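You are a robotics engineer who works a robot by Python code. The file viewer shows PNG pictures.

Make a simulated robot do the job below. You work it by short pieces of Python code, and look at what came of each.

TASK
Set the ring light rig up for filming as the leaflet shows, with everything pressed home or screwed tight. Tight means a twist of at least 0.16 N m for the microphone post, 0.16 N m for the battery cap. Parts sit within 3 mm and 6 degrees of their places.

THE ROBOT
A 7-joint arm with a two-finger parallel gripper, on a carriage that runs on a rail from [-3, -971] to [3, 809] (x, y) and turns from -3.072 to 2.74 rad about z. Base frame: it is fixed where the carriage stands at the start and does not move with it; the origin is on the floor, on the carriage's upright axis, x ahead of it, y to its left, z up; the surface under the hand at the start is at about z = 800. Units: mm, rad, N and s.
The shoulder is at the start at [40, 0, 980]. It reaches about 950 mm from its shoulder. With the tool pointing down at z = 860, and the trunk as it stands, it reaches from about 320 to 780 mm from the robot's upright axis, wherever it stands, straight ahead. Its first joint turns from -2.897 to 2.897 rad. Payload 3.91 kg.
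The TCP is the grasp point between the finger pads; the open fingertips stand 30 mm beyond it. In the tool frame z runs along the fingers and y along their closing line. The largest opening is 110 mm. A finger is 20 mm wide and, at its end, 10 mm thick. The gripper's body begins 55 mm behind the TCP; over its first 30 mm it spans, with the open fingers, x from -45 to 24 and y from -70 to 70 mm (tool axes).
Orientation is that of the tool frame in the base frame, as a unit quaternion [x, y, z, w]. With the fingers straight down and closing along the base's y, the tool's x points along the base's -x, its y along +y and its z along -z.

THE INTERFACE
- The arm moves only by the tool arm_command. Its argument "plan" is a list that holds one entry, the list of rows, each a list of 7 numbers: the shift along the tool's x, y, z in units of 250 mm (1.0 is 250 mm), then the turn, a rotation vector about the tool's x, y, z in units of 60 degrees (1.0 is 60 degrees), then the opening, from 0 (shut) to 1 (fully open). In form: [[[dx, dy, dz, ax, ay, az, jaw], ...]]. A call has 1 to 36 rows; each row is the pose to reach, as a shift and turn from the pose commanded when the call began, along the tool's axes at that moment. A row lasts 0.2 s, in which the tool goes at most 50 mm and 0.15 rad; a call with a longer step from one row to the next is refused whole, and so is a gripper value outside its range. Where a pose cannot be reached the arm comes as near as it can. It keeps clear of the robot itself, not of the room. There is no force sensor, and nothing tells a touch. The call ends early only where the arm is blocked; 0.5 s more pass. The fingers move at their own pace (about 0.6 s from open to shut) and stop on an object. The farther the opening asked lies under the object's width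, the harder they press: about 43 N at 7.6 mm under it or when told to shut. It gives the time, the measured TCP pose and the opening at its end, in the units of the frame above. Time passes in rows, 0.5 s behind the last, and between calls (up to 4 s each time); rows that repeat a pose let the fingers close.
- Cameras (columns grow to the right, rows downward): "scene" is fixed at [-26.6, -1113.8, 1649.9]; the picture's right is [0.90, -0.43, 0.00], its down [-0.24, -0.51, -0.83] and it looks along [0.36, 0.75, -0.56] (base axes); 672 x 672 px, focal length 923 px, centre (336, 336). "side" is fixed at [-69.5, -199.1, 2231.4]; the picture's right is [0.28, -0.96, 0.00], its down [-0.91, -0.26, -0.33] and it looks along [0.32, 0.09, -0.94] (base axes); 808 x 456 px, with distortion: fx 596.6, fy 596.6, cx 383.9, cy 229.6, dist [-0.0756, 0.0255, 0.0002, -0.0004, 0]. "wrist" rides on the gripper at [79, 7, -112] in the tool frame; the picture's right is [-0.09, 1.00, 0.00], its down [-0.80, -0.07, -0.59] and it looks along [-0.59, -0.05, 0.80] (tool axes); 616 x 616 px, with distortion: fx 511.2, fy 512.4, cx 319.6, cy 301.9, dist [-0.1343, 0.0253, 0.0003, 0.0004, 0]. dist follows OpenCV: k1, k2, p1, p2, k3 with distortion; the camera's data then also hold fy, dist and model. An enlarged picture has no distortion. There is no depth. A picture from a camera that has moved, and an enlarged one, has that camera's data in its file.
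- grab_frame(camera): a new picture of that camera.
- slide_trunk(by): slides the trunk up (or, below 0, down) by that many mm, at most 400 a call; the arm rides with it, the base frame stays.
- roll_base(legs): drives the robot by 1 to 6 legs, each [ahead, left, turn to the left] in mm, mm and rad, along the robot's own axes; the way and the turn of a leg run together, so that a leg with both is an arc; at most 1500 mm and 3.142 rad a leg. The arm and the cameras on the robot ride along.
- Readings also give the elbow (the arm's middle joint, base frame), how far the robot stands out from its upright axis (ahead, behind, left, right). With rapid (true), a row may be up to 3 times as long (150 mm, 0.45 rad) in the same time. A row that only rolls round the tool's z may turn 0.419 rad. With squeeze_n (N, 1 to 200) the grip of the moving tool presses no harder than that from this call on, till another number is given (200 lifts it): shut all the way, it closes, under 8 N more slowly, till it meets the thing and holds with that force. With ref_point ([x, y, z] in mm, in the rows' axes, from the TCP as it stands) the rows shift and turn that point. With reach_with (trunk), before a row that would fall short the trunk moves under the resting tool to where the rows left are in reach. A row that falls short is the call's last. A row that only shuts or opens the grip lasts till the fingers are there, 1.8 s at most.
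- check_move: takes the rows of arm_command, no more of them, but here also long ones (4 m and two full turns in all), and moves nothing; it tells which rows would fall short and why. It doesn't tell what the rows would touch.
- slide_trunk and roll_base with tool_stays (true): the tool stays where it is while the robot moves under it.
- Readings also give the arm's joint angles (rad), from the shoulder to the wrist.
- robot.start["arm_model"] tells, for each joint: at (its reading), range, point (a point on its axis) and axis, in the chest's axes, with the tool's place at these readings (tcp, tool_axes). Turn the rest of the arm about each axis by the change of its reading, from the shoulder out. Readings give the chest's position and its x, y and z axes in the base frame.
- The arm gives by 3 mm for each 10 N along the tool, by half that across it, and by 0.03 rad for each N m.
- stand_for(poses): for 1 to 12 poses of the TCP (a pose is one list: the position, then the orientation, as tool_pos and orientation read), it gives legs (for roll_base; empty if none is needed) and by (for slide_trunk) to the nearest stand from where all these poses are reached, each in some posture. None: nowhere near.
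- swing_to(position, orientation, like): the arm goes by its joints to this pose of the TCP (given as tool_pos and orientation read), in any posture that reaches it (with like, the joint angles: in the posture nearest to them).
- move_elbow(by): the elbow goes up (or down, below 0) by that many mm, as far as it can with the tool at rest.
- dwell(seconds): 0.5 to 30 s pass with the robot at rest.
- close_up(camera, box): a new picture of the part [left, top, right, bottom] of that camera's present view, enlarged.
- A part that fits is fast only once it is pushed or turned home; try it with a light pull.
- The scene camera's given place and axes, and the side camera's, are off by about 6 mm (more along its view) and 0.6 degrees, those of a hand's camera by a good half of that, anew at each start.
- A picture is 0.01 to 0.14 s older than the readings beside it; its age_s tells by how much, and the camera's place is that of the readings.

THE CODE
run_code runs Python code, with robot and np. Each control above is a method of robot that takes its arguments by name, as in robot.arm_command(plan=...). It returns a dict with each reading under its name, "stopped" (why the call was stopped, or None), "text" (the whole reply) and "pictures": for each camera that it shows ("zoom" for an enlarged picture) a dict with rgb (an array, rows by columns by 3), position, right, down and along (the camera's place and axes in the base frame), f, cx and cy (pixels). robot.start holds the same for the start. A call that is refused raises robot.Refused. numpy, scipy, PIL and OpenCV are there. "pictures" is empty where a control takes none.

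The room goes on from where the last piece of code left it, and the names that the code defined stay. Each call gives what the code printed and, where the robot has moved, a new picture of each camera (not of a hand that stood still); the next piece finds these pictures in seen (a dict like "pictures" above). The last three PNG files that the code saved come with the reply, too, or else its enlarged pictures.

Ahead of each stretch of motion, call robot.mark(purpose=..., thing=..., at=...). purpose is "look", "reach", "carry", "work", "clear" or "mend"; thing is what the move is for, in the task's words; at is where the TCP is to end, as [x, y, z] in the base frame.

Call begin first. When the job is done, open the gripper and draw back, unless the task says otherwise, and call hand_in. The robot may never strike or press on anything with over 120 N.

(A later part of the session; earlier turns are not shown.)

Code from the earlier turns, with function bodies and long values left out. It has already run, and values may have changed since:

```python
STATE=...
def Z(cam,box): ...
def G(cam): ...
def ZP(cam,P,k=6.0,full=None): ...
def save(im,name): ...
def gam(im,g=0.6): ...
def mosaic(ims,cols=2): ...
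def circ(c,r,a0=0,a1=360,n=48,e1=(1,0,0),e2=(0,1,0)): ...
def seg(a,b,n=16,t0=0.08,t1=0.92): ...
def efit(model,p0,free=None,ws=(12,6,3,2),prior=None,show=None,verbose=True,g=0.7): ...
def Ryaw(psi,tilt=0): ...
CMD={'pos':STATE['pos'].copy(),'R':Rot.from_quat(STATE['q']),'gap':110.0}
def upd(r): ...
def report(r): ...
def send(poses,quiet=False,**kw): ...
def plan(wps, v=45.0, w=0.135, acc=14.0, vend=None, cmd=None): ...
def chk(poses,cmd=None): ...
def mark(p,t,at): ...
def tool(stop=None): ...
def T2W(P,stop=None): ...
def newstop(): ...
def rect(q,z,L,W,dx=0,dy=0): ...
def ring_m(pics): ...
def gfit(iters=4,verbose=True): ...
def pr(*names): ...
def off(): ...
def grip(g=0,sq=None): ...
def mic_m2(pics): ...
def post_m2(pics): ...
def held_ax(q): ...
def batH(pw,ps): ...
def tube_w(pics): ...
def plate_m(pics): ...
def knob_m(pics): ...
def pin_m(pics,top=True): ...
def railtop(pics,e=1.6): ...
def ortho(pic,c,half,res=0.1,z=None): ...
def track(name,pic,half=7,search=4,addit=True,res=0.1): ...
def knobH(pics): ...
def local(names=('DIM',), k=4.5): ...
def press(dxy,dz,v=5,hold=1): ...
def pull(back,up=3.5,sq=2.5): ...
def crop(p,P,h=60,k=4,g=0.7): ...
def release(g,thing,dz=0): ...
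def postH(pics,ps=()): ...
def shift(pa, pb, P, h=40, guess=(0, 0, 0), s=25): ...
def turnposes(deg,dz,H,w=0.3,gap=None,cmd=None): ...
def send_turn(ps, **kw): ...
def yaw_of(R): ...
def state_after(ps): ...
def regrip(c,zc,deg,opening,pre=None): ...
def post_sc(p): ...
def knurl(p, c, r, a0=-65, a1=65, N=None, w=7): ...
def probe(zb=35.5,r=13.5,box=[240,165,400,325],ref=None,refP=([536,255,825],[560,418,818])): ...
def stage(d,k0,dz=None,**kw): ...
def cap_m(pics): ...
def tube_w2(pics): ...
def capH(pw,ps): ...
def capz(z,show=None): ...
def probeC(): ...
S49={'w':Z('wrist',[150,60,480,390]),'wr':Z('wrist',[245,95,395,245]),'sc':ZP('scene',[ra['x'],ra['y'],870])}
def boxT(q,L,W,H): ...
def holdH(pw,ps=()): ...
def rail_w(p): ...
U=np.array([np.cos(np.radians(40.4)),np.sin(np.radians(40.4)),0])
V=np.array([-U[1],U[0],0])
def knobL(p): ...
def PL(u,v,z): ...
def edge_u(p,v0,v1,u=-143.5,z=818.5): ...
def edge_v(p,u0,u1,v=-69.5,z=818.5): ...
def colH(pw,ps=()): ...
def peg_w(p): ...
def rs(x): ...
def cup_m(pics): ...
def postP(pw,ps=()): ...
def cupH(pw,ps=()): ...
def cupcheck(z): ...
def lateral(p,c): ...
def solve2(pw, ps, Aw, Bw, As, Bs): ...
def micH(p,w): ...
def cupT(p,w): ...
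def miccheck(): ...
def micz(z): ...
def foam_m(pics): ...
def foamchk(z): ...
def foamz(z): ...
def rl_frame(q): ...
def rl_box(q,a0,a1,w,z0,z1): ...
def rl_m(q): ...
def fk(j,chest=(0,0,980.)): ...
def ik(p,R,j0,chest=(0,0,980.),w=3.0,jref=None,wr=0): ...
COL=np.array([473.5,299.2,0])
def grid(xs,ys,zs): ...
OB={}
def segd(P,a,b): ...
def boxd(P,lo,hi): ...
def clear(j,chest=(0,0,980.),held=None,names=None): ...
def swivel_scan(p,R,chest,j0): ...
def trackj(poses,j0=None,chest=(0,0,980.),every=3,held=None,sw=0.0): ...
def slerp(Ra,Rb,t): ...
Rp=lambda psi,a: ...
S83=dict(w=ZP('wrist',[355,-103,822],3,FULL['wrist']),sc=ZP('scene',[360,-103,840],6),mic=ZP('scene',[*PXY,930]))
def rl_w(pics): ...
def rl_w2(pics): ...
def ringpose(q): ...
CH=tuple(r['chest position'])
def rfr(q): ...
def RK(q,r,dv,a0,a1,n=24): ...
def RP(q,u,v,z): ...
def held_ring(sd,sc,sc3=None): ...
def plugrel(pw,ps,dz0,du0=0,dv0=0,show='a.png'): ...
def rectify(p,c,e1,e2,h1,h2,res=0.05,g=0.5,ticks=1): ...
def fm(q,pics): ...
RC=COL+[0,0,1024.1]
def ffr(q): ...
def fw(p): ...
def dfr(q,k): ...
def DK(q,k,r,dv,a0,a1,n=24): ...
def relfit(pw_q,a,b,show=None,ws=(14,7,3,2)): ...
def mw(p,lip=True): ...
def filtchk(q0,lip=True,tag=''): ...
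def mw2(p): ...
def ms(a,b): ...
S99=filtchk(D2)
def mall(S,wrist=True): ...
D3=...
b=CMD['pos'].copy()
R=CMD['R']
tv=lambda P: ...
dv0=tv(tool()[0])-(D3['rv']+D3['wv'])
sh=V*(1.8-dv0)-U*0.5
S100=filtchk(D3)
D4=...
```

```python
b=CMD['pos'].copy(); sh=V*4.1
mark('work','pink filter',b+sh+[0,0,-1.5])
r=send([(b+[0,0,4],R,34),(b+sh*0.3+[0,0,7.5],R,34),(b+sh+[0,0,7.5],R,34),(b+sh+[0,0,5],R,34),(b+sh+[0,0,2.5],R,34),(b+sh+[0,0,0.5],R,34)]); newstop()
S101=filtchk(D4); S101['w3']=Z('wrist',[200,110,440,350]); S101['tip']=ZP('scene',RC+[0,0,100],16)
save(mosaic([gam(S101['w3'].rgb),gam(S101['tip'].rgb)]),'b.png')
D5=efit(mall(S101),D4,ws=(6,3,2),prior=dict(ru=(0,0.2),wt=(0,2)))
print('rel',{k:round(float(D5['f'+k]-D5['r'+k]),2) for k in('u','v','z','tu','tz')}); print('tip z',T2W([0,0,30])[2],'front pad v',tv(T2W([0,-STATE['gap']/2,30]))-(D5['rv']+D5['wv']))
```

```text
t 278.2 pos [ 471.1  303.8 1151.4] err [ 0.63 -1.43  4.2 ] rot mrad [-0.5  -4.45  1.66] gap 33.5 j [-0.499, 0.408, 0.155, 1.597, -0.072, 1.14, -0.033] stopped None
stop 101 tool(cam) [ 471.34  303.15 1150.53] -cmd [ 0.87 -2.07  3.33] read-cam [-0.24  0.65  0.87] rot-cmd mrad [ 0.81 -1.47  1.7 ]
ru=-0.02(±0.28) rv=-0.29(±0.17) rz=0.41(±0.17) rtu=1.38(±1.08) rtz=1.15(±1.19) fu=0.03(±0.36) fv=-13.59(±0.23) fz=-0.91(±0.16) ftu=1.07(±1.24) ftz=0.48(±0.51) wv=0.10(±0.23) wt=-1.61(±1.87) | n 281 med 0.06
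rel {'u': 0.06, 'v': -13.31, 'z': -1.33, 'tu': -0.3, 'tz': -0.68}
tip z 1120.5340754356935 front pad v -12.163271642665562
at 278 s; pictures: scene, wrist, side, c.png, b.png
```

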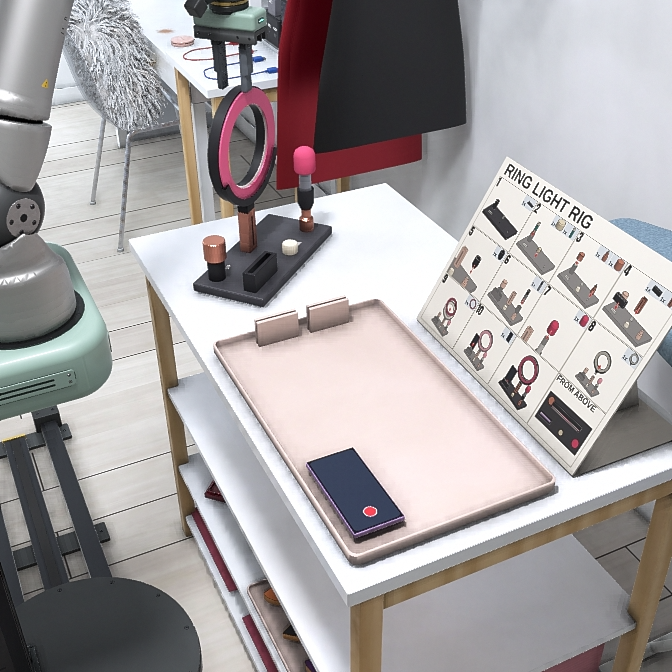

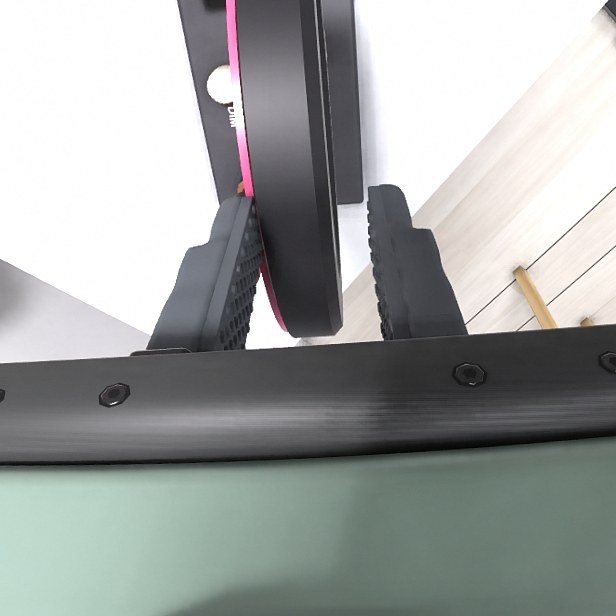

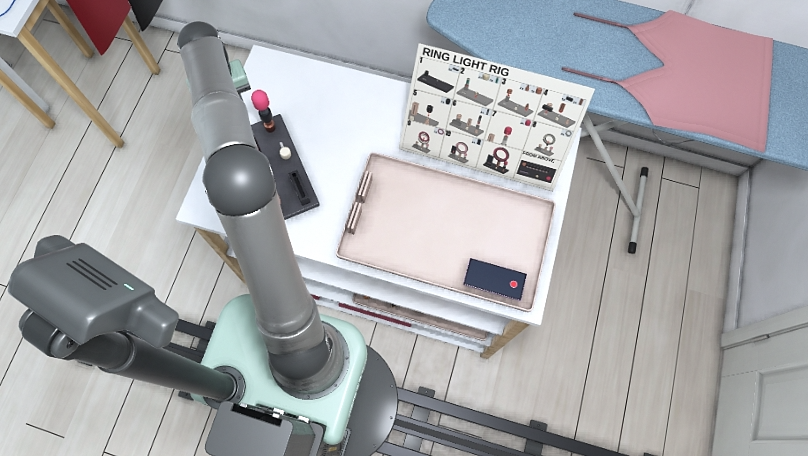

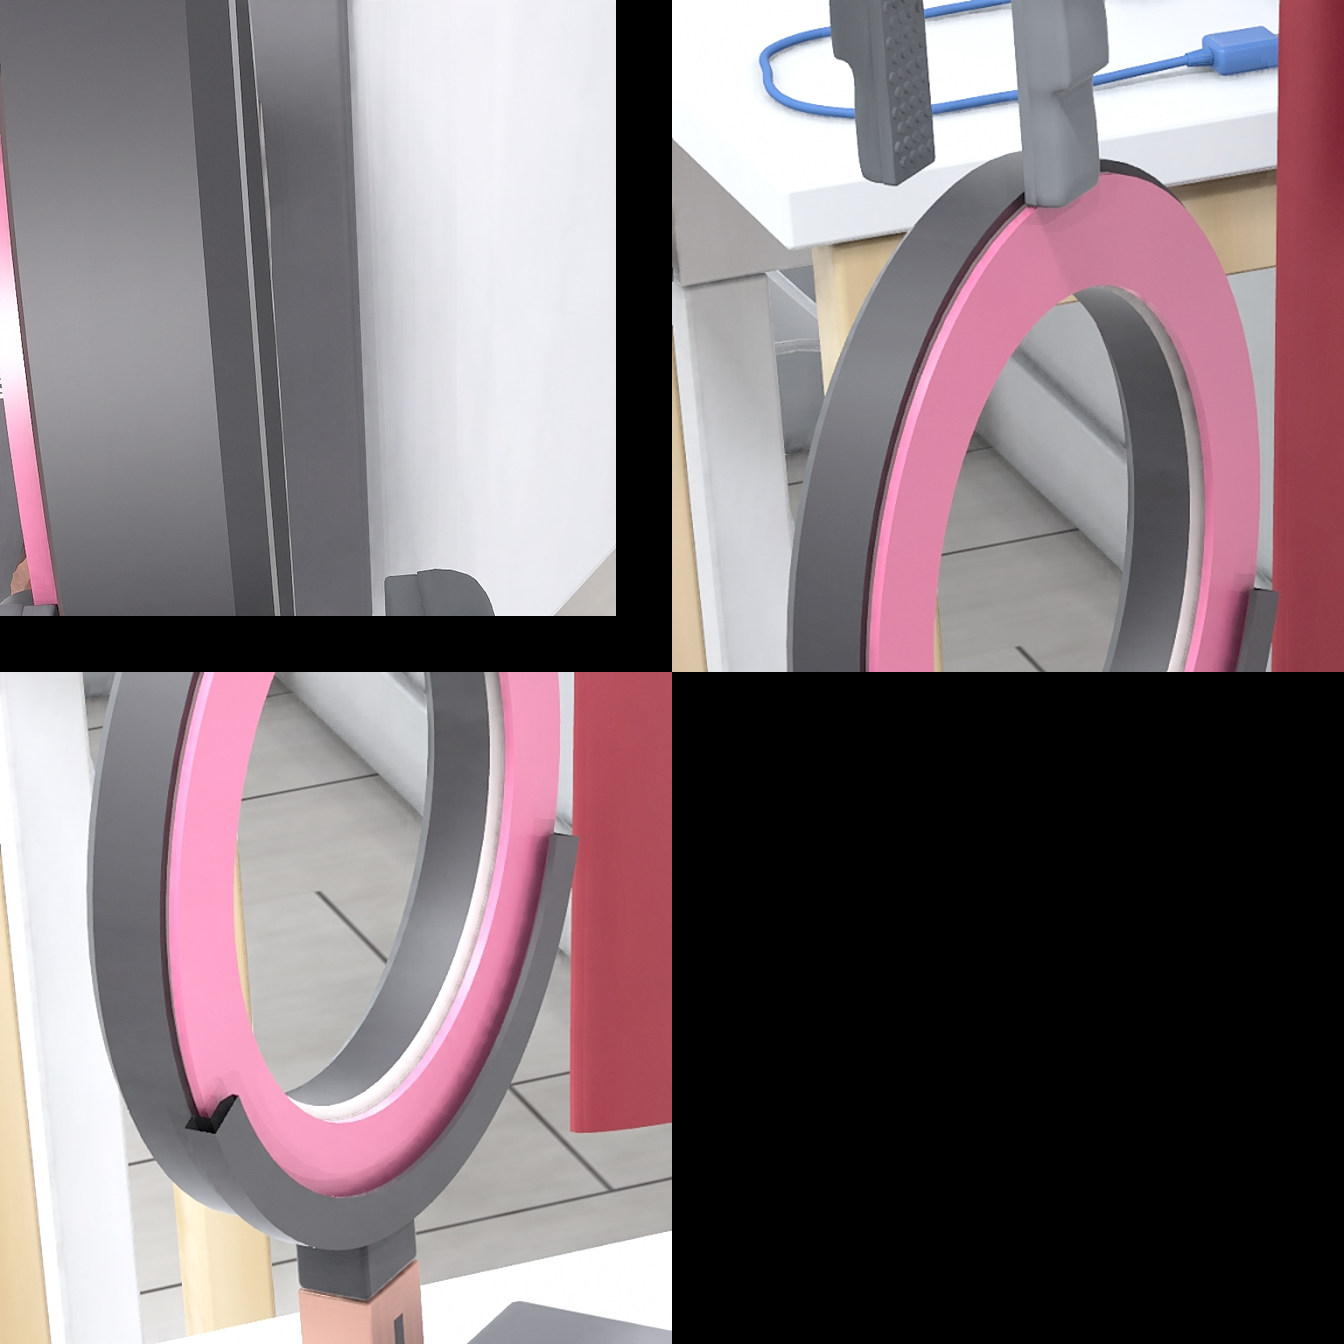

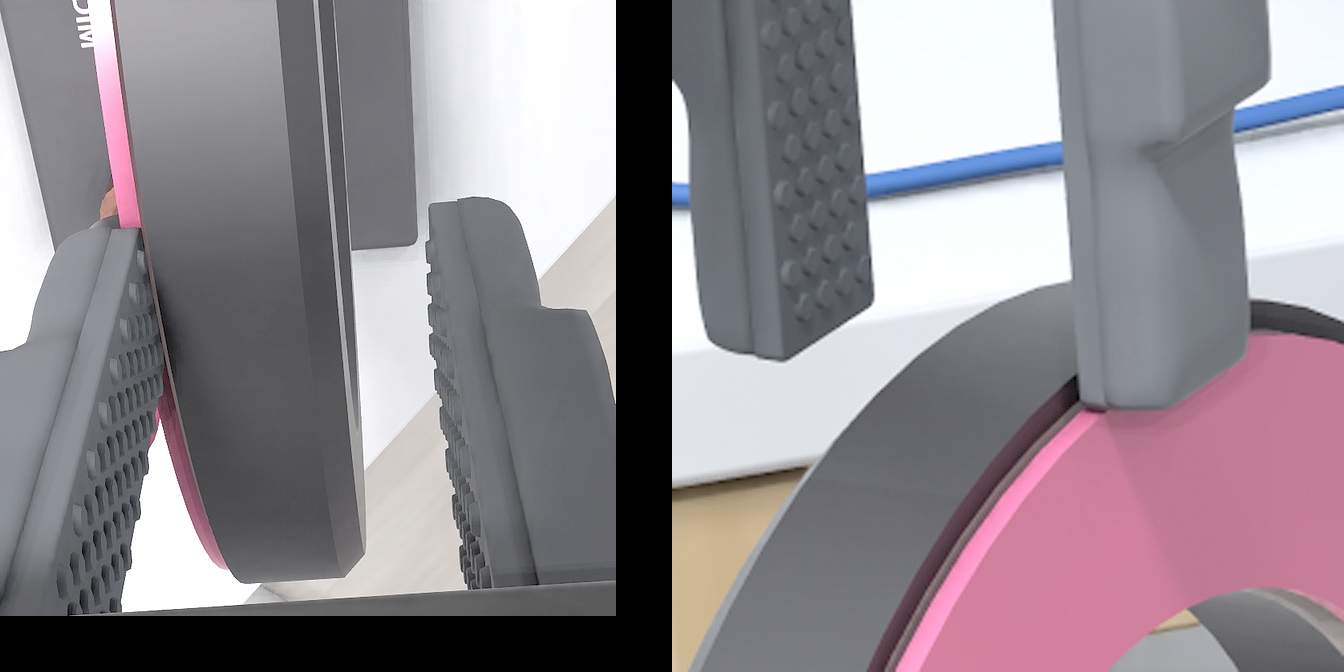

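```python
HC=np.array([450.7,184.1,855.3])
S101.update(sc_ph=ZP('scene',[364,-348,815],5.5),sd_ph=ZP('side',[364,-348,815],8),sc_h=ZP('scene',HC+[0,0,-10],12))
save(mosaic([gam(S101['sc_ph'].rgb),gam(S101['sd_ph'].rgb),gam(S101['sc_h'].rgb,0.45),gam(S49['w'].rgb,0.5)],2),'a.png')
save(rectify(S83['sd_hold'],HC,U,V,46,16,0.055,0.45),'b.png')
```

```text
at 278 s; pictures: a.png, b.png
```

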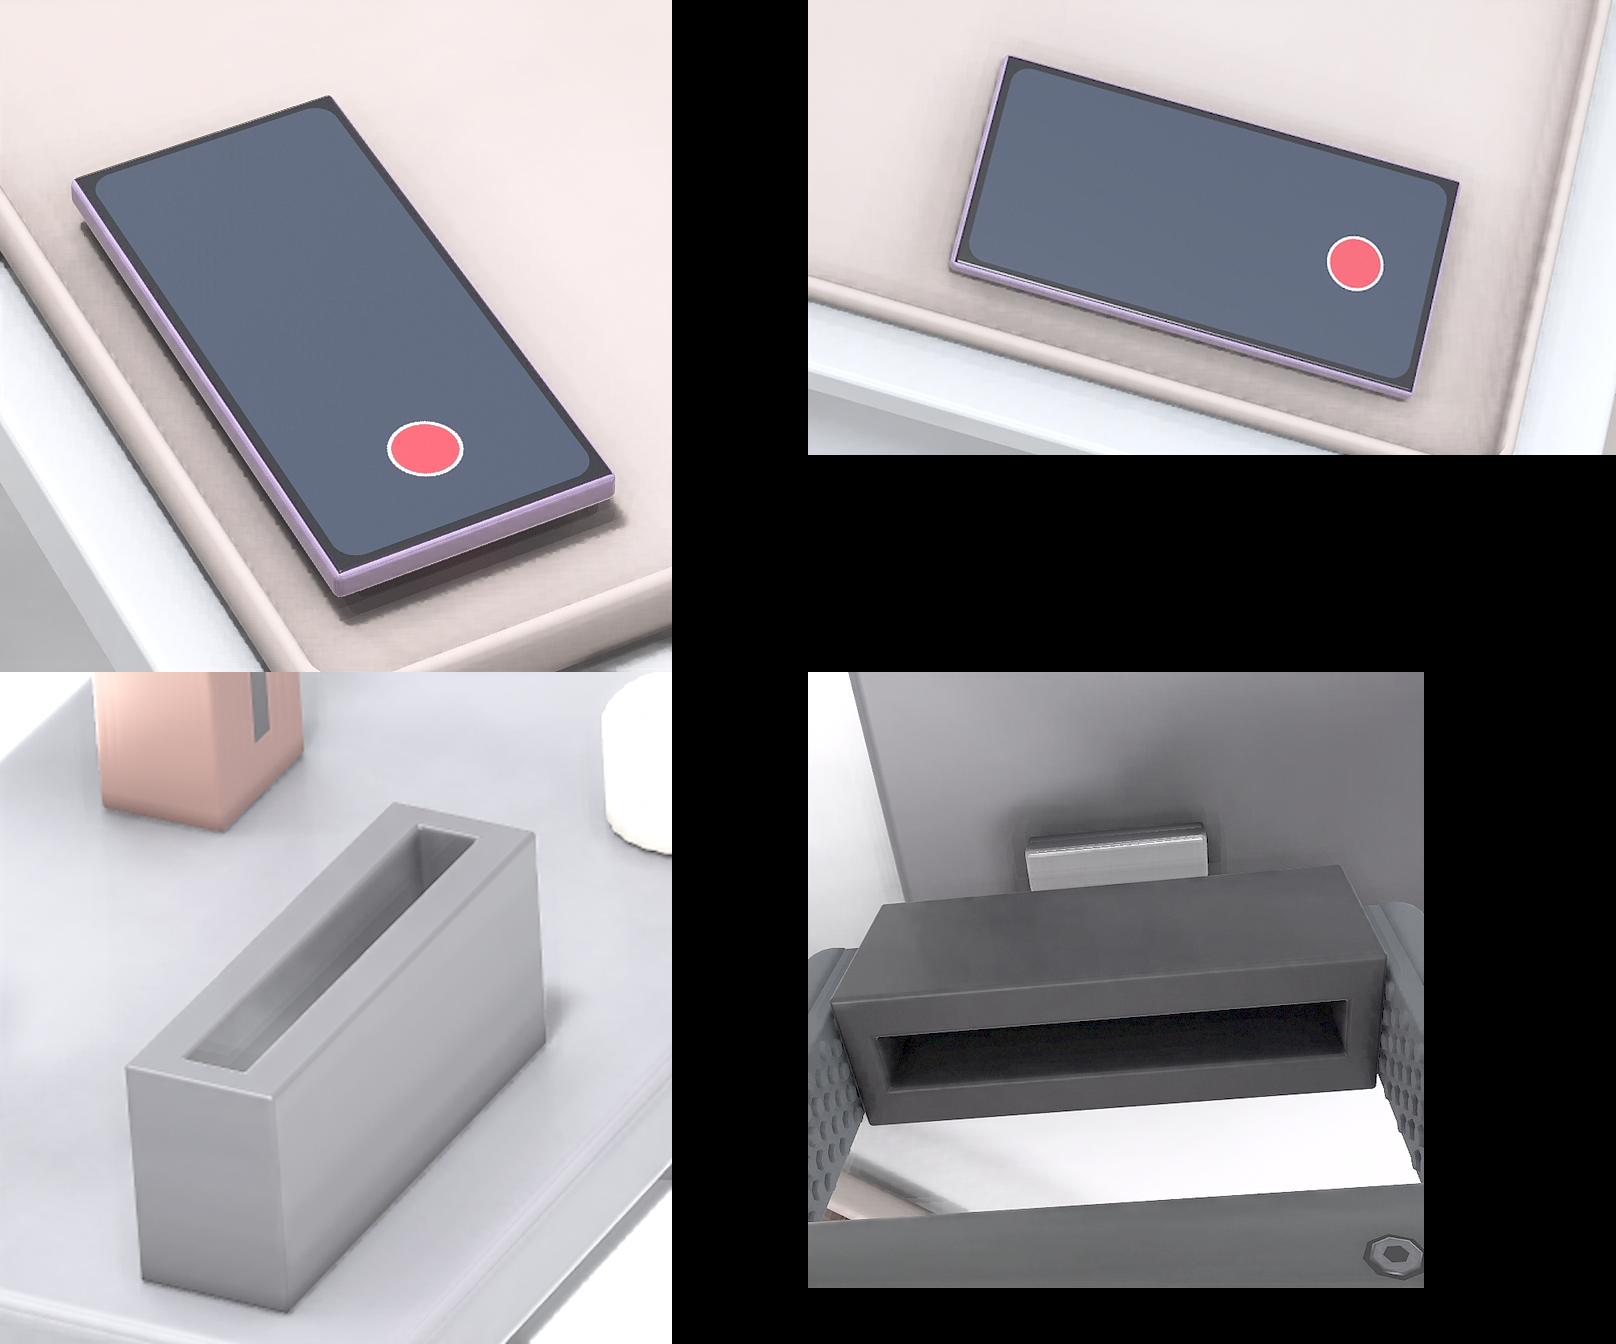

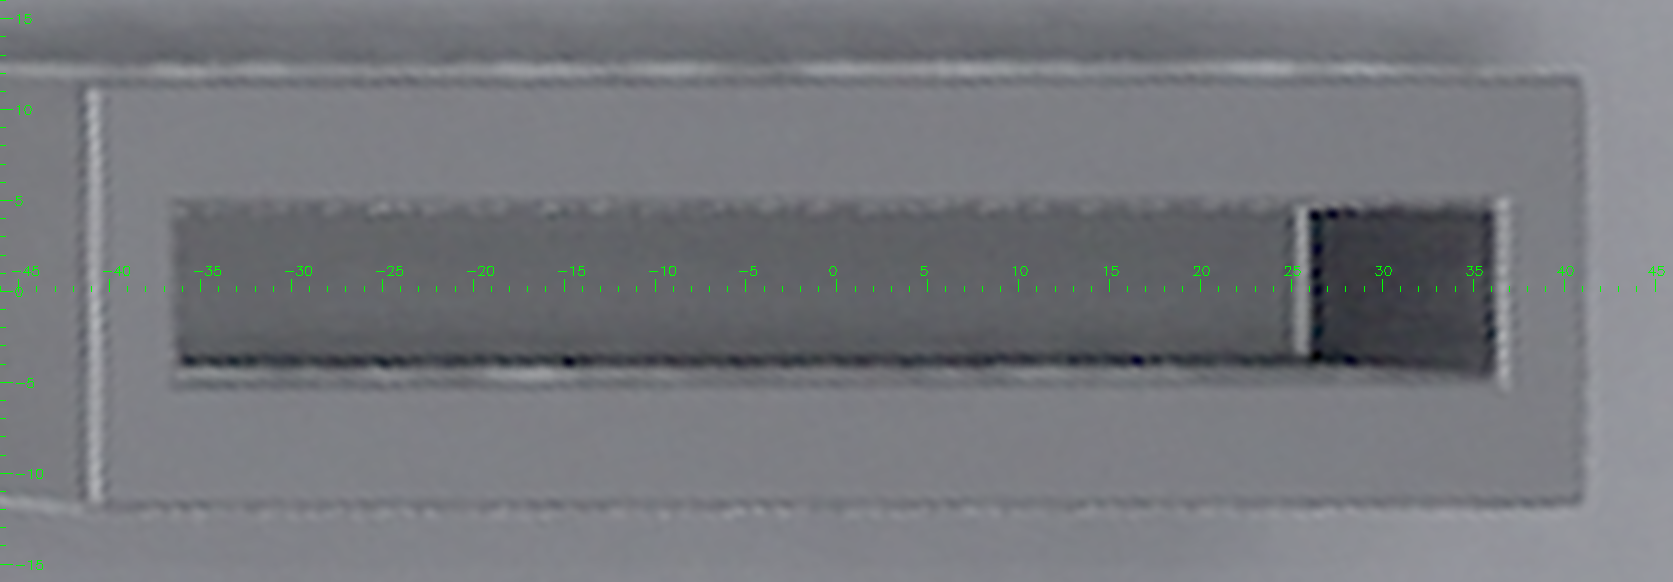

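```python
def ph_m(sc,sd):
    def m(q):
        t=rect(q,q['zt'],q['L'],q['W']); b=rect(q,q['zt']-q['T'],q['L'],q['W'])  # yaw=90: corner0 = (+y,-x), 1 = (-y,-x), 2 = (-y,+x), 3 = (+y,+x)
        return [(sc,seg(t[3],t[0],20)),(sc,seg(t[2],t[3],30)),(sc,seg(b[0],b[1],30)),(sc,seg(b[1],b[2],20)),(sd,seg(t[2],t[3],30)),(sd,seg(b[0],b[1],30)),(sd,seg(t[3],t[0],20)),(sd,seg(t[1],t[2],20)),(sc,seg(t[0],b[0],6,0.25,0.75)),(sc,seg(t[2],b[2],6,0.25,0.75))]
    return m
PH=efit(ph_m(S101['sc_ph'],S101['sd_ph']),dict(x=363.7,y=-348,yaw=90,zt=818.7,T=8.3,L=144.5,W=70.5),ws=(8,4,2),show='a.png')
ims=[rectify(S101['sd_ph'],(325,-340,816),(1,0,0),(0,1,0),25,15,0.06,0.9),rectify(S101['sc_ph'],(325,-340,816),(1,0,0),(0,1,0),25,15,0.06,0.9)]
save(mosaic(ims,2),'b.png')
```

```text
x=363.23(±0.04) y=-347.78(±0.05) yaw=89.79(±0.04) zt=819.24(±0.10) T=7.92(±0.16) L=142.59(±0.10) W=69.22(±0.08) | n 207 med 0.05
at 278 s; pictures: a.png, b.png
```

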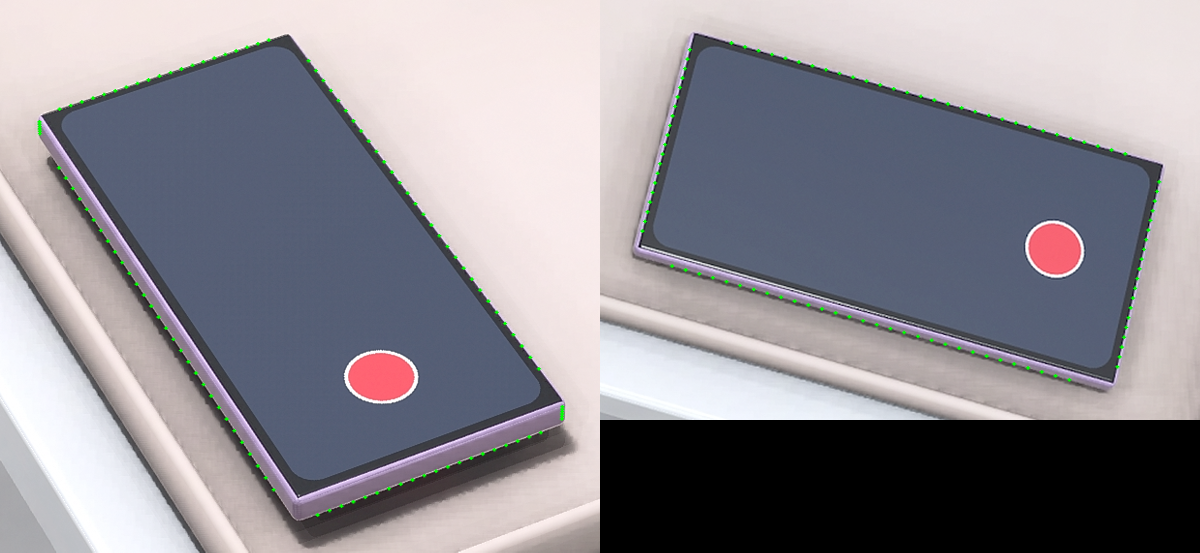

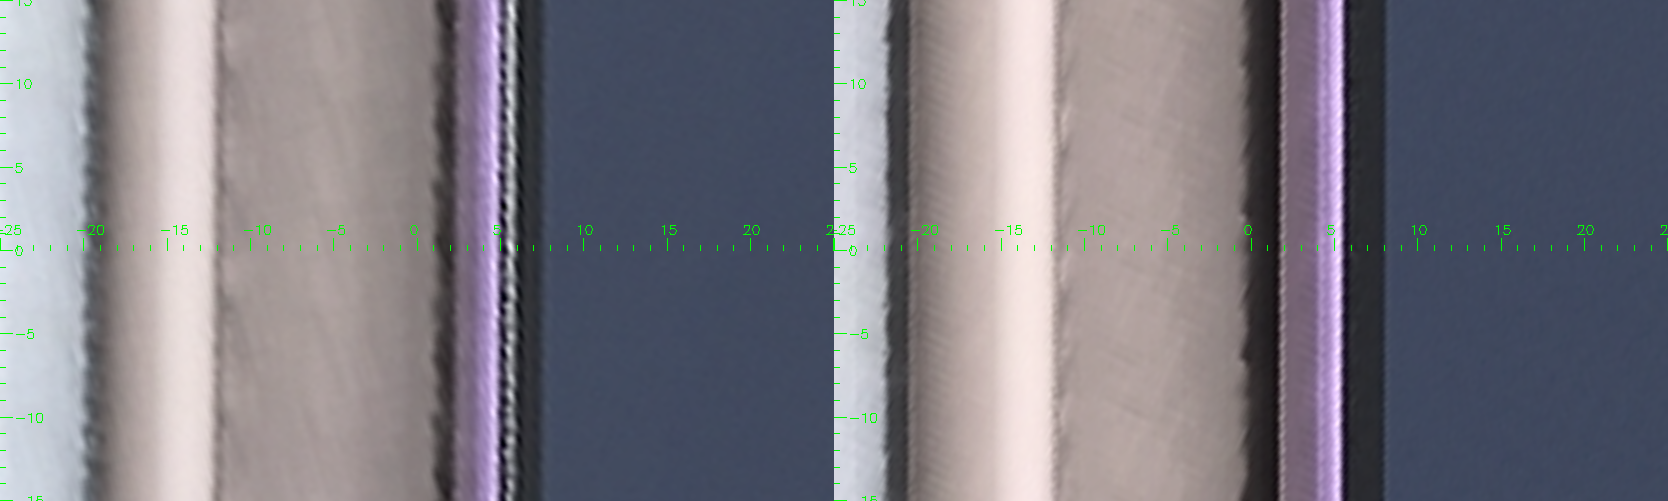

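```python
OB['rack']=np.array([[x,y,z] for x in np.linspace(380,540,17) for y in(15,25,35) for z in(830,855)],float)
OB['ring']=np.concatenate([OB['ring'],circ(RC-V*14.7,98,n=72,e1=U,e2=(0,0,1))])
OB['col']=np.array([COL+U*a+V*b+[0,0,z] for a in(-14,14) for b in(-10,10) for z in np.arange(825,925,10)])
OB['tray']=np.array([[x,y,803.6] for x in np.arange(315,600,12) for y in np.arange(-440,45,12)],float)
RP0=Ryaw(-90.2,-45); GPH=np.array([363.7,-325.2,833.8]); RP1=Ryaw(-49.6,45)
b=CMD['pos'].copy(); c0=dict(CMD,pos=b+[0,0,-4.5])
P5=plan([(b+[0,0,45],None,None,15),((500,150,1170),Ryaw(-5,-3),60,80),((420,-190,1010),Ryaw(-72,-30),76,100),(GPH+[0,15,85],Ryaw(-89,-44),76,40),(GPH+[0,0,26],RP0,76)],cmd=c0)
o5=trackj(P5+[(GPH,RP0,76)],None,CH,2)
# phone in the tool frame
def phone_pts(n=8):
    return np.array([[363.7+a,-347.8+l,z] for a in(-35,0,35) for l in np.linspace(-71.5,71.5,n) for z in(811.3,819.2)])
HPH=RP0.inv().apply(phone_pts()-GPH); BOT=RP0.inv().apply(np.array([363.7,-347.8-71.5,815.25])-GPH); print('bottom in tool',BOT)
TPH=HC-RP1.apply(BOT); print('TCP with the phone bottom at the mouth',TPH)
P6=plan([(GPH+[0,0,60],RP0,None,25),((440,-170,1000),Ryaw(-78,-8),None,90),(TPH-V*70+[0,0,70],Ryaw(-53,39),None,60),(TPH+[0,0,40],RP1,None,15),(TPH+[0,0,14],RP1)],cmd=dict(pos=GPH,R=RP0,gap=0))
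o6=trackj(P6+[(TPH+[0,0,-22],RP1,0)],o5[-1][0],CH,2,HPH)
chk(P5+[(GPH,RP0,76)]+P6);
```

```text
0 [ 470.  305. 1151.] [-0.53  0.41  0.11  1.6  -0.05  1.14 -0.05] dj 0.04 err 0.0 elb [ 198.   97. 1471.] ring ('fing', 0)
2 [ 473.  291. 1190.] [-0.56  0.36  0.05  1.55 -0.02  1.23 -0.03] dj 0.03 err 0.0 elb [ 183.   91. 1479.] ring ('fing', 36)
4 [ 483.  240. 1183.] [-0.52  0.31 -0.02  1.65 -0.    1.17  0.13] dj 0.08 err 0.0 elb [ 172.   74. 1488.] ring ('fing', 29)
6 [ 491.  187. 1174.] [-0.46  0.27 -0.07  1.73 -0.    1.1   0.29] dj 0.08 err 0.0 elb [ 164.   58. 1494.] ring ('fing', 52)
8 [ 491.  127. 1156.] [-0.4   0.22 -0.12  1.85 -0.04  1.    0.46] dj 0.09 err 0.0 elb [ 152.   43. 1499.] ring ('fing', 99)
10 [ 478.   59. 1127.] [-0.36  0.17 -0.18  2.01 -0.15  0.85  0.67] dj 0.11 err 0.0 elb [ 138.   30. 1505.] ring ('hand', 137)
12 [ 462.  -13. 1093.] [-0.32  0.16 -0.25  2.16 -0.31  0.68  0.94] dj 0.14 err 0.0 elb [ 135.   21. 1506.] ring ('hand', 164)
14 [ 445.  -85. 1060.] [-0.27  0.2  -0.35  2.27 -0.52  0.53  1.25] dj 0.17 err 0.0 elb [ 150.   17. 1502.] rack ('fing', 187)
16 [ 426. -158. 1023.] [-0.22  0.3  -0.46  2.33 -0.81  0.39  1.67] dj 0.23 err 0.0 elb [ 185.   16. 1490.] tray ('fing', 187)
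18 [ 401. -229.  979.] [-0.08  0.46 -0.46  2.35 -1.39  0.33  2.37] dj 0.40 err 0.0 elb [ 240.   -1. 1463.] tray ('fing', 145)
20 [ 372. -294.  930.] [ 0.28  0.62 -0.19  2.33 -1.85  0.55  2.88] dj 0.19 err 0.0 elb [ 280.  -76. 1425.] tray ('fing', 97)
22 [ 364. -320.  880.] [ 0.59  0.78  0.1   2.26 -1.98  0.8   2.97] dj 0.17 err 0.0 elb [ 287. -162. 1380.] tray ('fing', 48)
24 [ 364. -325.  860.] [ 0.69  0.86  0.2   2.23 -2.02  0.89  2.97] dj 0.02 err 0.0 elb [ 285. -193. 1358.] tray ('fing', 28)
25 [ 364. -325.  834.] [ 0.78  0.95  0.29  2.2  -2.07  0.98  2.97] dj 0.09 err 0.0 elb [ 283. -225. 1329.] tray ('fing', 4)
bottom in tool [-53.42   0.33  79.66]
TCP with the phone bottom at the mouth [462.47 169.76 949.4 ]
0 [ 364. -325.  842.] [ 0.76  0.92  0.26  2.21 -2.05  0.95  2.97] dj 0.03 err 0.0 elb [ 283. -216. 1338.] tray ('fing', 11)
2 [ 368. -317.  897.] [ 0.59  0.73  0.11  2.27 -1.91  0.75  2.89] dj 0.12 err 0.0 elb [ 275. -153. 1396.] tray ('fing', 64)
4 [ 398. -256.  941.] [ 0.55  0.53  0.14  2.26 -1.4   0.52  2.35] dj 0.32 err 0.0 elb [ 236. -113. 1445.] tray ('held', 88)
6 [ 427. -193.  979.] [ 0.65  0.44  0.33  2.18 -0.75  0.55  1.68] dj 0.31 err 0.0 elb [ 204. -108. 1465.] tray ('held', 107)
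8 [ 451. -119. 1001.] [ 0.6   0.43  0.38  2.09 -0.27  0.69  1.25] dj 0.21 err 0.0 elb [ 207.  -96. 1467.] tray ('held', 114)
10 [ 471.  -37. 1009.] [0.42 0.48 0.31 1.98 0.05 0.86 0.99] dj 0.15 err 0.0 elb [ 236.  -75. 1456.] rack ('held', 90)
12 [ 491.   45. 1015.] [0.22 0.57 0.2  1.84 0.31 1.05 0.81] dj 0.12 err 0.0 elb [ 274.  -45. 1436.] rack ('held', 63)
14 [ 494.  128. 1011.] [0.05 0.68 0.12 1.74 0.52 1.21 0.67] dj 0.10 err 0.0 elb [ 308.   -8. 1409.] holder ('held', 73)
16 [463. 169. 984.] [-0.07  0.72  0.06  1.8   0.64  1.2   0.57] dj 0.05 err 0.0 elb [ 318.   21. 1398.] holder ('held', 34)
18 [462. 170. 963.] [-0.1   0.76  0.02  1.8   0.67  1.18  0.53] dj 0.02 err 0.0 elb [ 328.   29. 1387.] holder ('held', 14)
19 [462. 170. 927.] [-0.1   0.83  0.01  1.79  0.69  1.14  0.48] dj 0.07 err 0.0 elb [ 345.   32. 1365.] holder ('held', 4)
every row is in reach
at 278 s; pictures: scene, wrist, side
```

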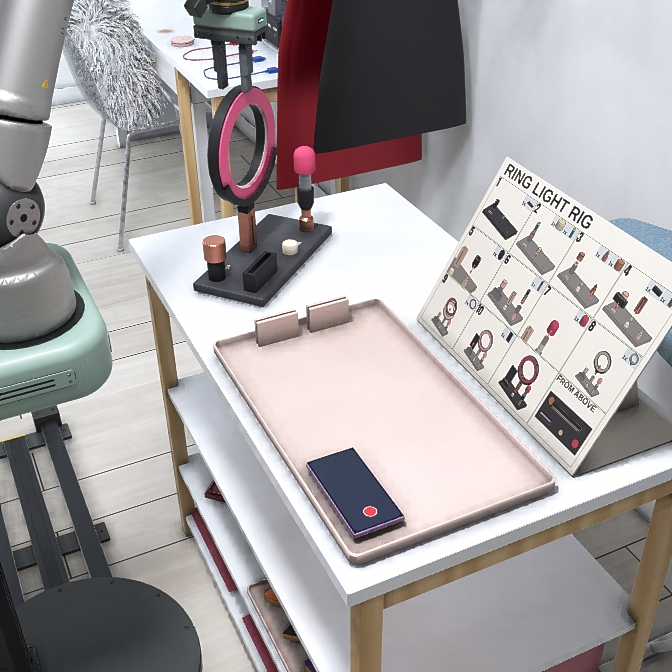

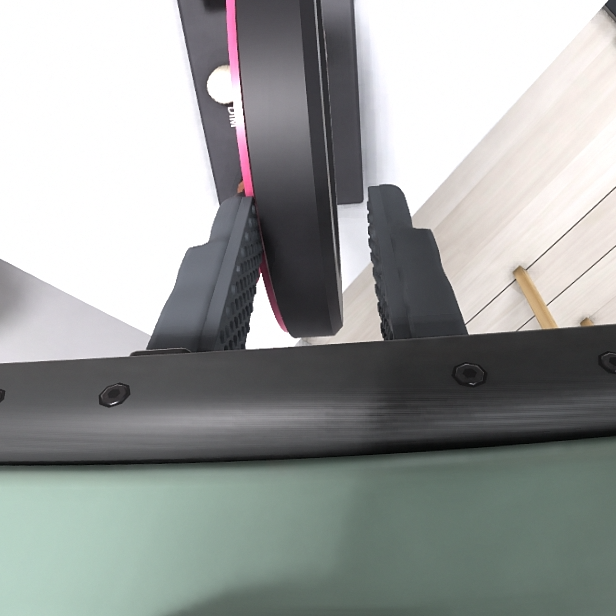

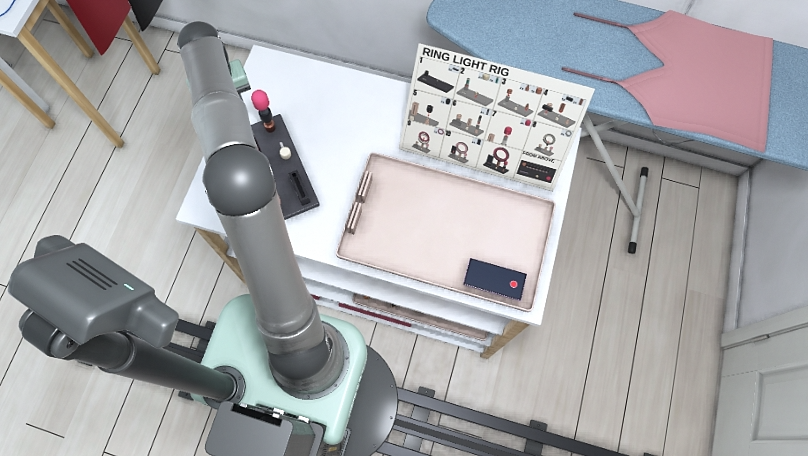

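```python
for zc in (980.,900.):
    ch=(0.7,0,zc); dz=CH[2]-zc
    print('chest',zc)
    Pa=plan([(b+[0,0,45],None,None,15),((500,150,1180),Ryaw(-5,-3),60,80),(np.array([385,-270,945+dz]),Ryaw(-80,-33),76,100)],cmd=c0)
    oa=trackj(Pa,None,CH,40)
    Pb=plan([(GPH+[0,5,60],Ryaw(-89,-44),76,30),(GPH,RP0,76)],cmd=dict(pos=Pa[-1][0]-[0,0,dz],R=Pa[-1][1],gap=76))
    ob=trackj(Pb,oa[-1][0],ch,3)
    oc=trackj(P6+[(TPH+[0,0,-22],RP1,0)],ob[-1][0],ch,4,HPH)
```

```text
chest 980.0
0 [ 470.  305. 1151.] [-0.53  0.41  0.11  1.6  -0.05  1.14 -0.05] dj 0.04 err 0.0 elb [ 198.   97. 1471.] ring ('fing', 0)
20 [ 385. -270. 1102.] [ 0.    0.15 -0.48  2.25 -0.81  0.54  1.59] dj 0.03 err 0.0 elb [ 129.  -18. 1508.] tray ('fing', 267)
0 [ 383. -275.  940.] [ 0.02  0.16 -0.47  2.26 -0.86  0.53  1.65] dj 0.07 err 0.0 elb [ 134.  -19. 1350.] tray ('fing', 105)
3 [ 364. -321.  877.] [ 0.16  0.37 -0.38  2.3  -1.45  0.52  2.38] dj 0.27 err 0.0 elb [ 207.  -42. 1321.] tray ('fing', 44)
6 [ 364. -325.  834.] [ 0.38  0.48 -0.14  2.3  -1.66  0.61  2.62] dj 0.06 err 0.0 elb [ 231.  -82. 1301.] tray ('fing', 4)
0 [ 364. -325.  842.] [ 0.42  0.45 -0.1   2.3  -1.64  0.63  2.58] dj 0.04 err 0.0 elb [ 222.  -84. 1306.] tray ('fing', 11)
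4 [ 398. -256.  941.] [ 0.54  0.18  0.12  2.18 -0.76  0.7   1.63] dj 0.30 err 0.0 elb [ 132.  -49. 1348.] tray ('held', 88)
8 [ 451. -119. 1001.] [ 0.51  0.17  0.26  1.91 -0.07  1.09  1.07] dj 0.12 err 0.0 elb [ 133.  -40. 1348.] tray ('held', 114)
12 [ 491.   45. 1015.] [0.24 0.36 0.23 1.68 0.31 1.41 0.92] dj 0.10 err 0.0 elb [ 206.  -32. 1323.] rack ('held', 63)
16 [463. 169. 984.] [-0.04  0.46  0.1   1.72  0.6   1.47  0.78] dj 0.05 err 0.0 elb [ 243.   11. 1303.] holder ('held', 34)
19 [462. 170. 927.] [-0.09  0.54  0.03  1.77  0.63  1.38  0.68] dj 0.06 err 0.0 elb [ 267.   22. 1287.] holder ('held', 4)
chest 900.0
0 [ 470.  305. 1151.] [-0.53  0.41  0.11  1.6  -0.05  1.14 -0.05] dj 0.04 err 0.0 elb [ 198.   97. 1471.] ring ('fing', 0)
20 [ 385. -270. 1182.] [-0.02  0.   -0.48  2.14 -0.69  0.76  1.39] dj 0.02 err 0.0 elb [  76.  -17. 1517.] tray ('fing', 347)
0 [ 383. -275.  940.] [-0.02  0.01 -0.48  2.15 -0.73  0.74  1.43] dj 0.04 err 0.0 elb [  80.  -17. 1280.] tray ('fing', 105)
3 [ 364. -321.  877.] [ 0.04  0.19 -0.51  2.25 -1.14  0.62  1.97] dj 0.21 err 0.0 elb [ 144.  -22. 1267.] tray ('fing', 44)
6 [ 364. -325.  834.] [ 0.2   0.28 -0.34  2.28 -1.33  0.59  2.22] dj 0.06 err 0.0 elb [ 176.  -40. 1255.] tray ('fing', 4)
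0 [ 364. -325.  842.] [ 0.24  0.26 -0.3   2.27 -1.31  0.62  2.19] dj 0.05 err 0.0 elb [ 168.  -42. 1258.] tray ('fing', 11)
4 [ 398. -256.  941.] [ 0.29  0.06 -0.14  2.07 -0.58  0.86  1.4 ] dj 0.23 err 0.0 elb [  95.  -22. 1277.] tray ('held', 88)
8 [ 451. -119. 1001.] [ 0.25  0.1  -0.03  1.76 -0.01  1.3   1.01] dj 0.11 err 0.0 elb [ 115.  -20. 1274.] tray ('held', 114)
12 [ 491.   45. 1015.] [0.13 0.3  0.08 1.53 0.35 1.61 0.95] dj 0.09 err 0.0 elb [ 187.  -16. 1252.] rack ('held', 63)
16 [463. 169. 984.] [-0.06  0.38  0.07  1.61  0.61  1.63  0.88] dj 0.06 err 0.0 elb [ 215.   13. 1239.] holder ('held', 34)
19 [462. 170. 927.] [-0.09  0.43  0.03  1.69  0.62  1.53  0.79] dj 0.07 err 0.0 elb [ 233.   19. 1229.] holder ('held', 4)
at 278 s; pictures: none, as the robot has not moved
```

```python
mark('work','pink filter',b+[0,0,-4.3])
r=send([(b+[0,0,-2],R,34),(b+[0,0,-4.3],R,34),(b+[0,0,-4.3],R,34)])
Sx=dict(sc2=ZP('scene',RC+[0,0,60],7),sc3=ZP('scene',RC+[0,0,-50],7))
print('filter shift under the press',shift(S101['sc2'],Sx['sc2'],RC+[0,0,72]-V*15,h=45))
mark('clear','pink filter',b+[0,0,45])
Pa=[(b+[0,0,z],R,34) for z in(0,6,16)]
HOV=GPH+[0,0,32]
Pb=plan([(b+[0,0,52],None,None,15),((495,130,1180),Ryaw(-8,-4),60,90),((400,-230,1110),Ryaw(-74,-33),76,80),(HOV+[0,0,195],RP0,76)],cmd=state_after(Pa),acc=16)
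o=trackj(Pa+Pb,None,CH,3)
mark('reach','phone',GPH)
r=send(Pa+Pb); print(r['elbow'],r['chest position'])
```

```text
t 278.9 pos [ 471.3  304.1 1151. ] err [ 0.83 -1.13  8.1 ] rot mrad [ -2.18 -11.45  -0.91] gap 33.5 j [-0.503, 0.41, 0.155, 1.599, -0.077, 1.133, -0.028] stopped None
filter shift under the press (np.float64(0.23), np.float64(0.02), 0.99)
0 [ 470.  305. 1147.] [-0.53  0.41  0.11  1.6  -0.05  1.13 -0.05] dj 0.04 err 0.0 elb [ 198.   98. 1471.] ring ('fing', 0)
3 [ 470.  305. 1172.] [-0.58  0.39  0.04  1.56 -0.02  1.19 -0.07] dj 0.02 err 0.0 elb [ 189.  100. 1474.] ring ('fing', 18)
6 [ 478.  249. 1193.] [-0.54  0.3  -0.03  1.63  0.    1.19  0.08] dj 0.08 err 0.0 elb [ 168.   76. 1489.] ring ('fing', 39)
9 [ 487.  163. 1183.] [-0.45  0.22 -0.1   1.77 -0.01  1.1   0.32] dj 0.08 err 0.0 elb [ 150.   49. 1499.] ring ('fing', 75)
12 [ 476.   61. 1167.] [-0.37  0.12 -0.19  1.96 -0.12  0.95  0.6 ] dj 0.10 err 0.0 elb [ 120.   23. 1510.] ring ('hand', 158)
15 [ 446.  -55. 1144.] [-0.29  0.04 -0.29  2.16 -0.37  0.79  0.96] dj 0.12 err 0.0 elb [  91.    4. 1515.] ring ('hand', 215)
18 [ 416. -170. 1121.] [-0.18  0.05 -0.43  2.26 -0.67  0.64  1.36] dj 0.14 err 0.0 elb [  95.   -6. 1515.] ring ('hand', 276)
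21 [ 381. -281. 1084.] [-0.05  0.21 -0.53  2.29 -1.09  0.52  1.93] dj 0.21 err 0.0 elb [ 154.  -13. 1501.] tray ('fing', 250)
24 [ 364. -325. 1061.] [ 0.17  0.31 -0.37  2.28 -1.36  0.57  2.26] dj 0.07 err 0.0 elb [ 186.  -39. 1488.] tray ('fing', 228)
t 284.3 pos [ 365.3 -323.9 1062.9] err [1.6 1.3 2.1] rot mrad [ 2.34  0.44 -2.81] gap 75.3 j [-0.119, 0.374, -0.709, 2.279, -1.244, 0.456, 2.192] stopped None
[208.0, -5.1, 1482.4] [0.6, -1.0, 1138.8]
at 284 s; pictures: scene, wrist, side, 685_zoom.png, 686_zoom.png
```

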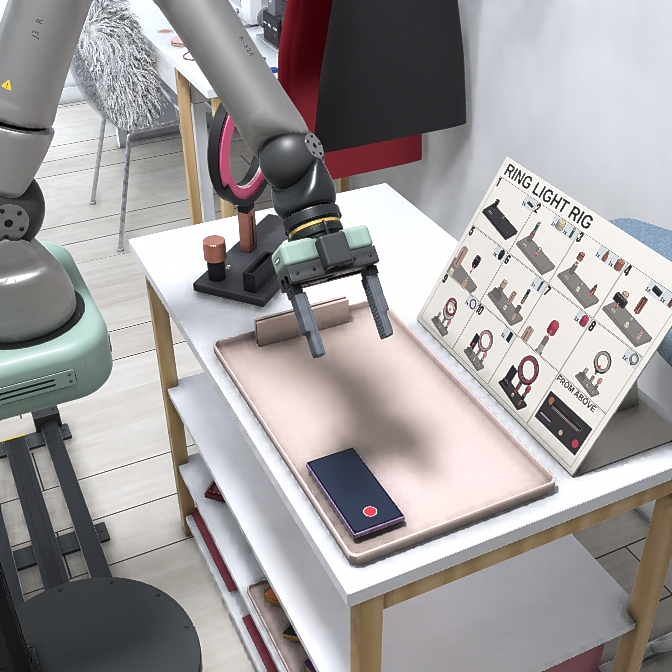

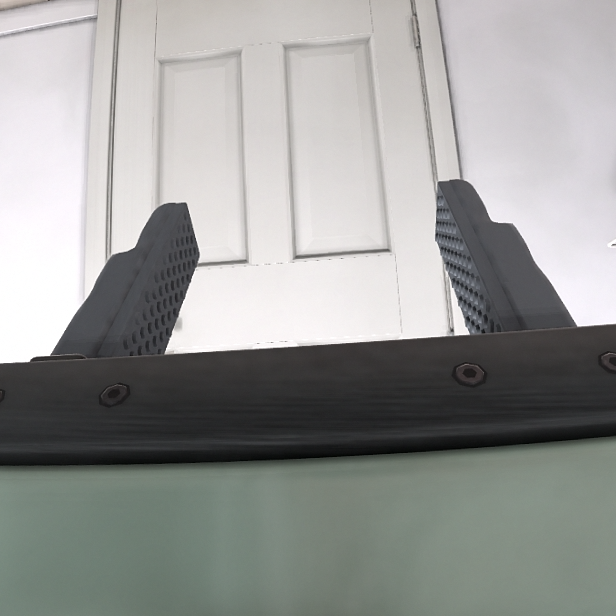

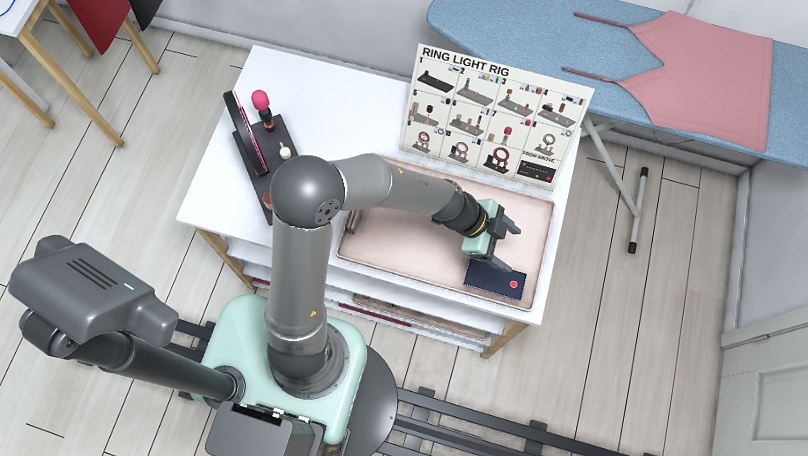

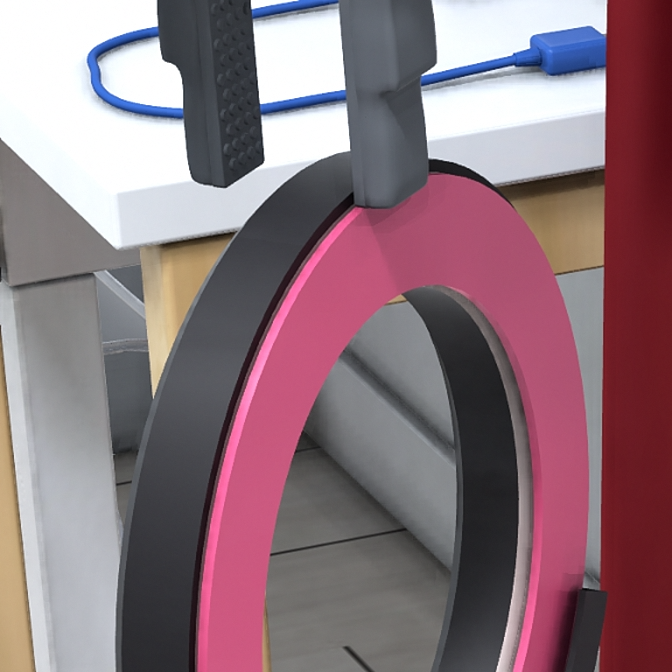

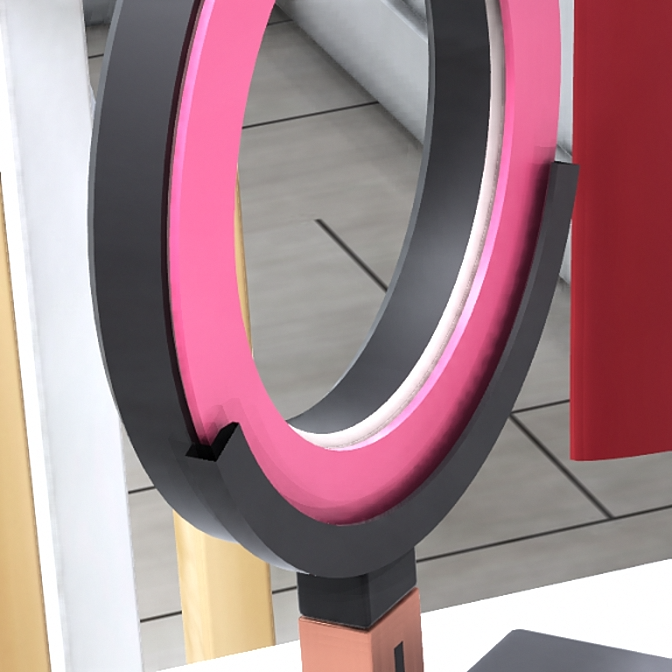

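```python
mark('reach','phone',GPH)
r=robot.slide_trunk(by=-195); upd(r); CMD['pos']=CMD['pos']+[0,0,-195]; report(r); newstop(); CH=tuple(r['chest position']); print(CH)
S102=dict(w=G('wrist'),w2=Z('wrist',[100,0,520,420]),sc=ZP('scene',[364,-330,835],5),sd=ZP('side',RC,4))
save(mosaic([gam(S102['w2'].rgb),S102['sc'],S102['sd']],2),'a.png')
```

```text
t 287.2 pos [ 364.  -326.2  868.2] err [ 0.3 -1.   2.4] rot mrad [ 2.34  0.44 -2.81] gap 75.3 j [-0.127, 0.375, -0.716, 2.279, -1.243, 0.452, 2.19] stopped None
stop 102 tool(cam) [ 363.59 -327.02  867.81] -cmd [-0.11 -1.82  2.01] read-cam [0.41 0.82 0.39] rot-cmd mrad [ 3.81 -2.19  0.88]
(-1.3, -0.6, 944.3)
at 287 s; pictures: scene, wrist, side, a.png
```

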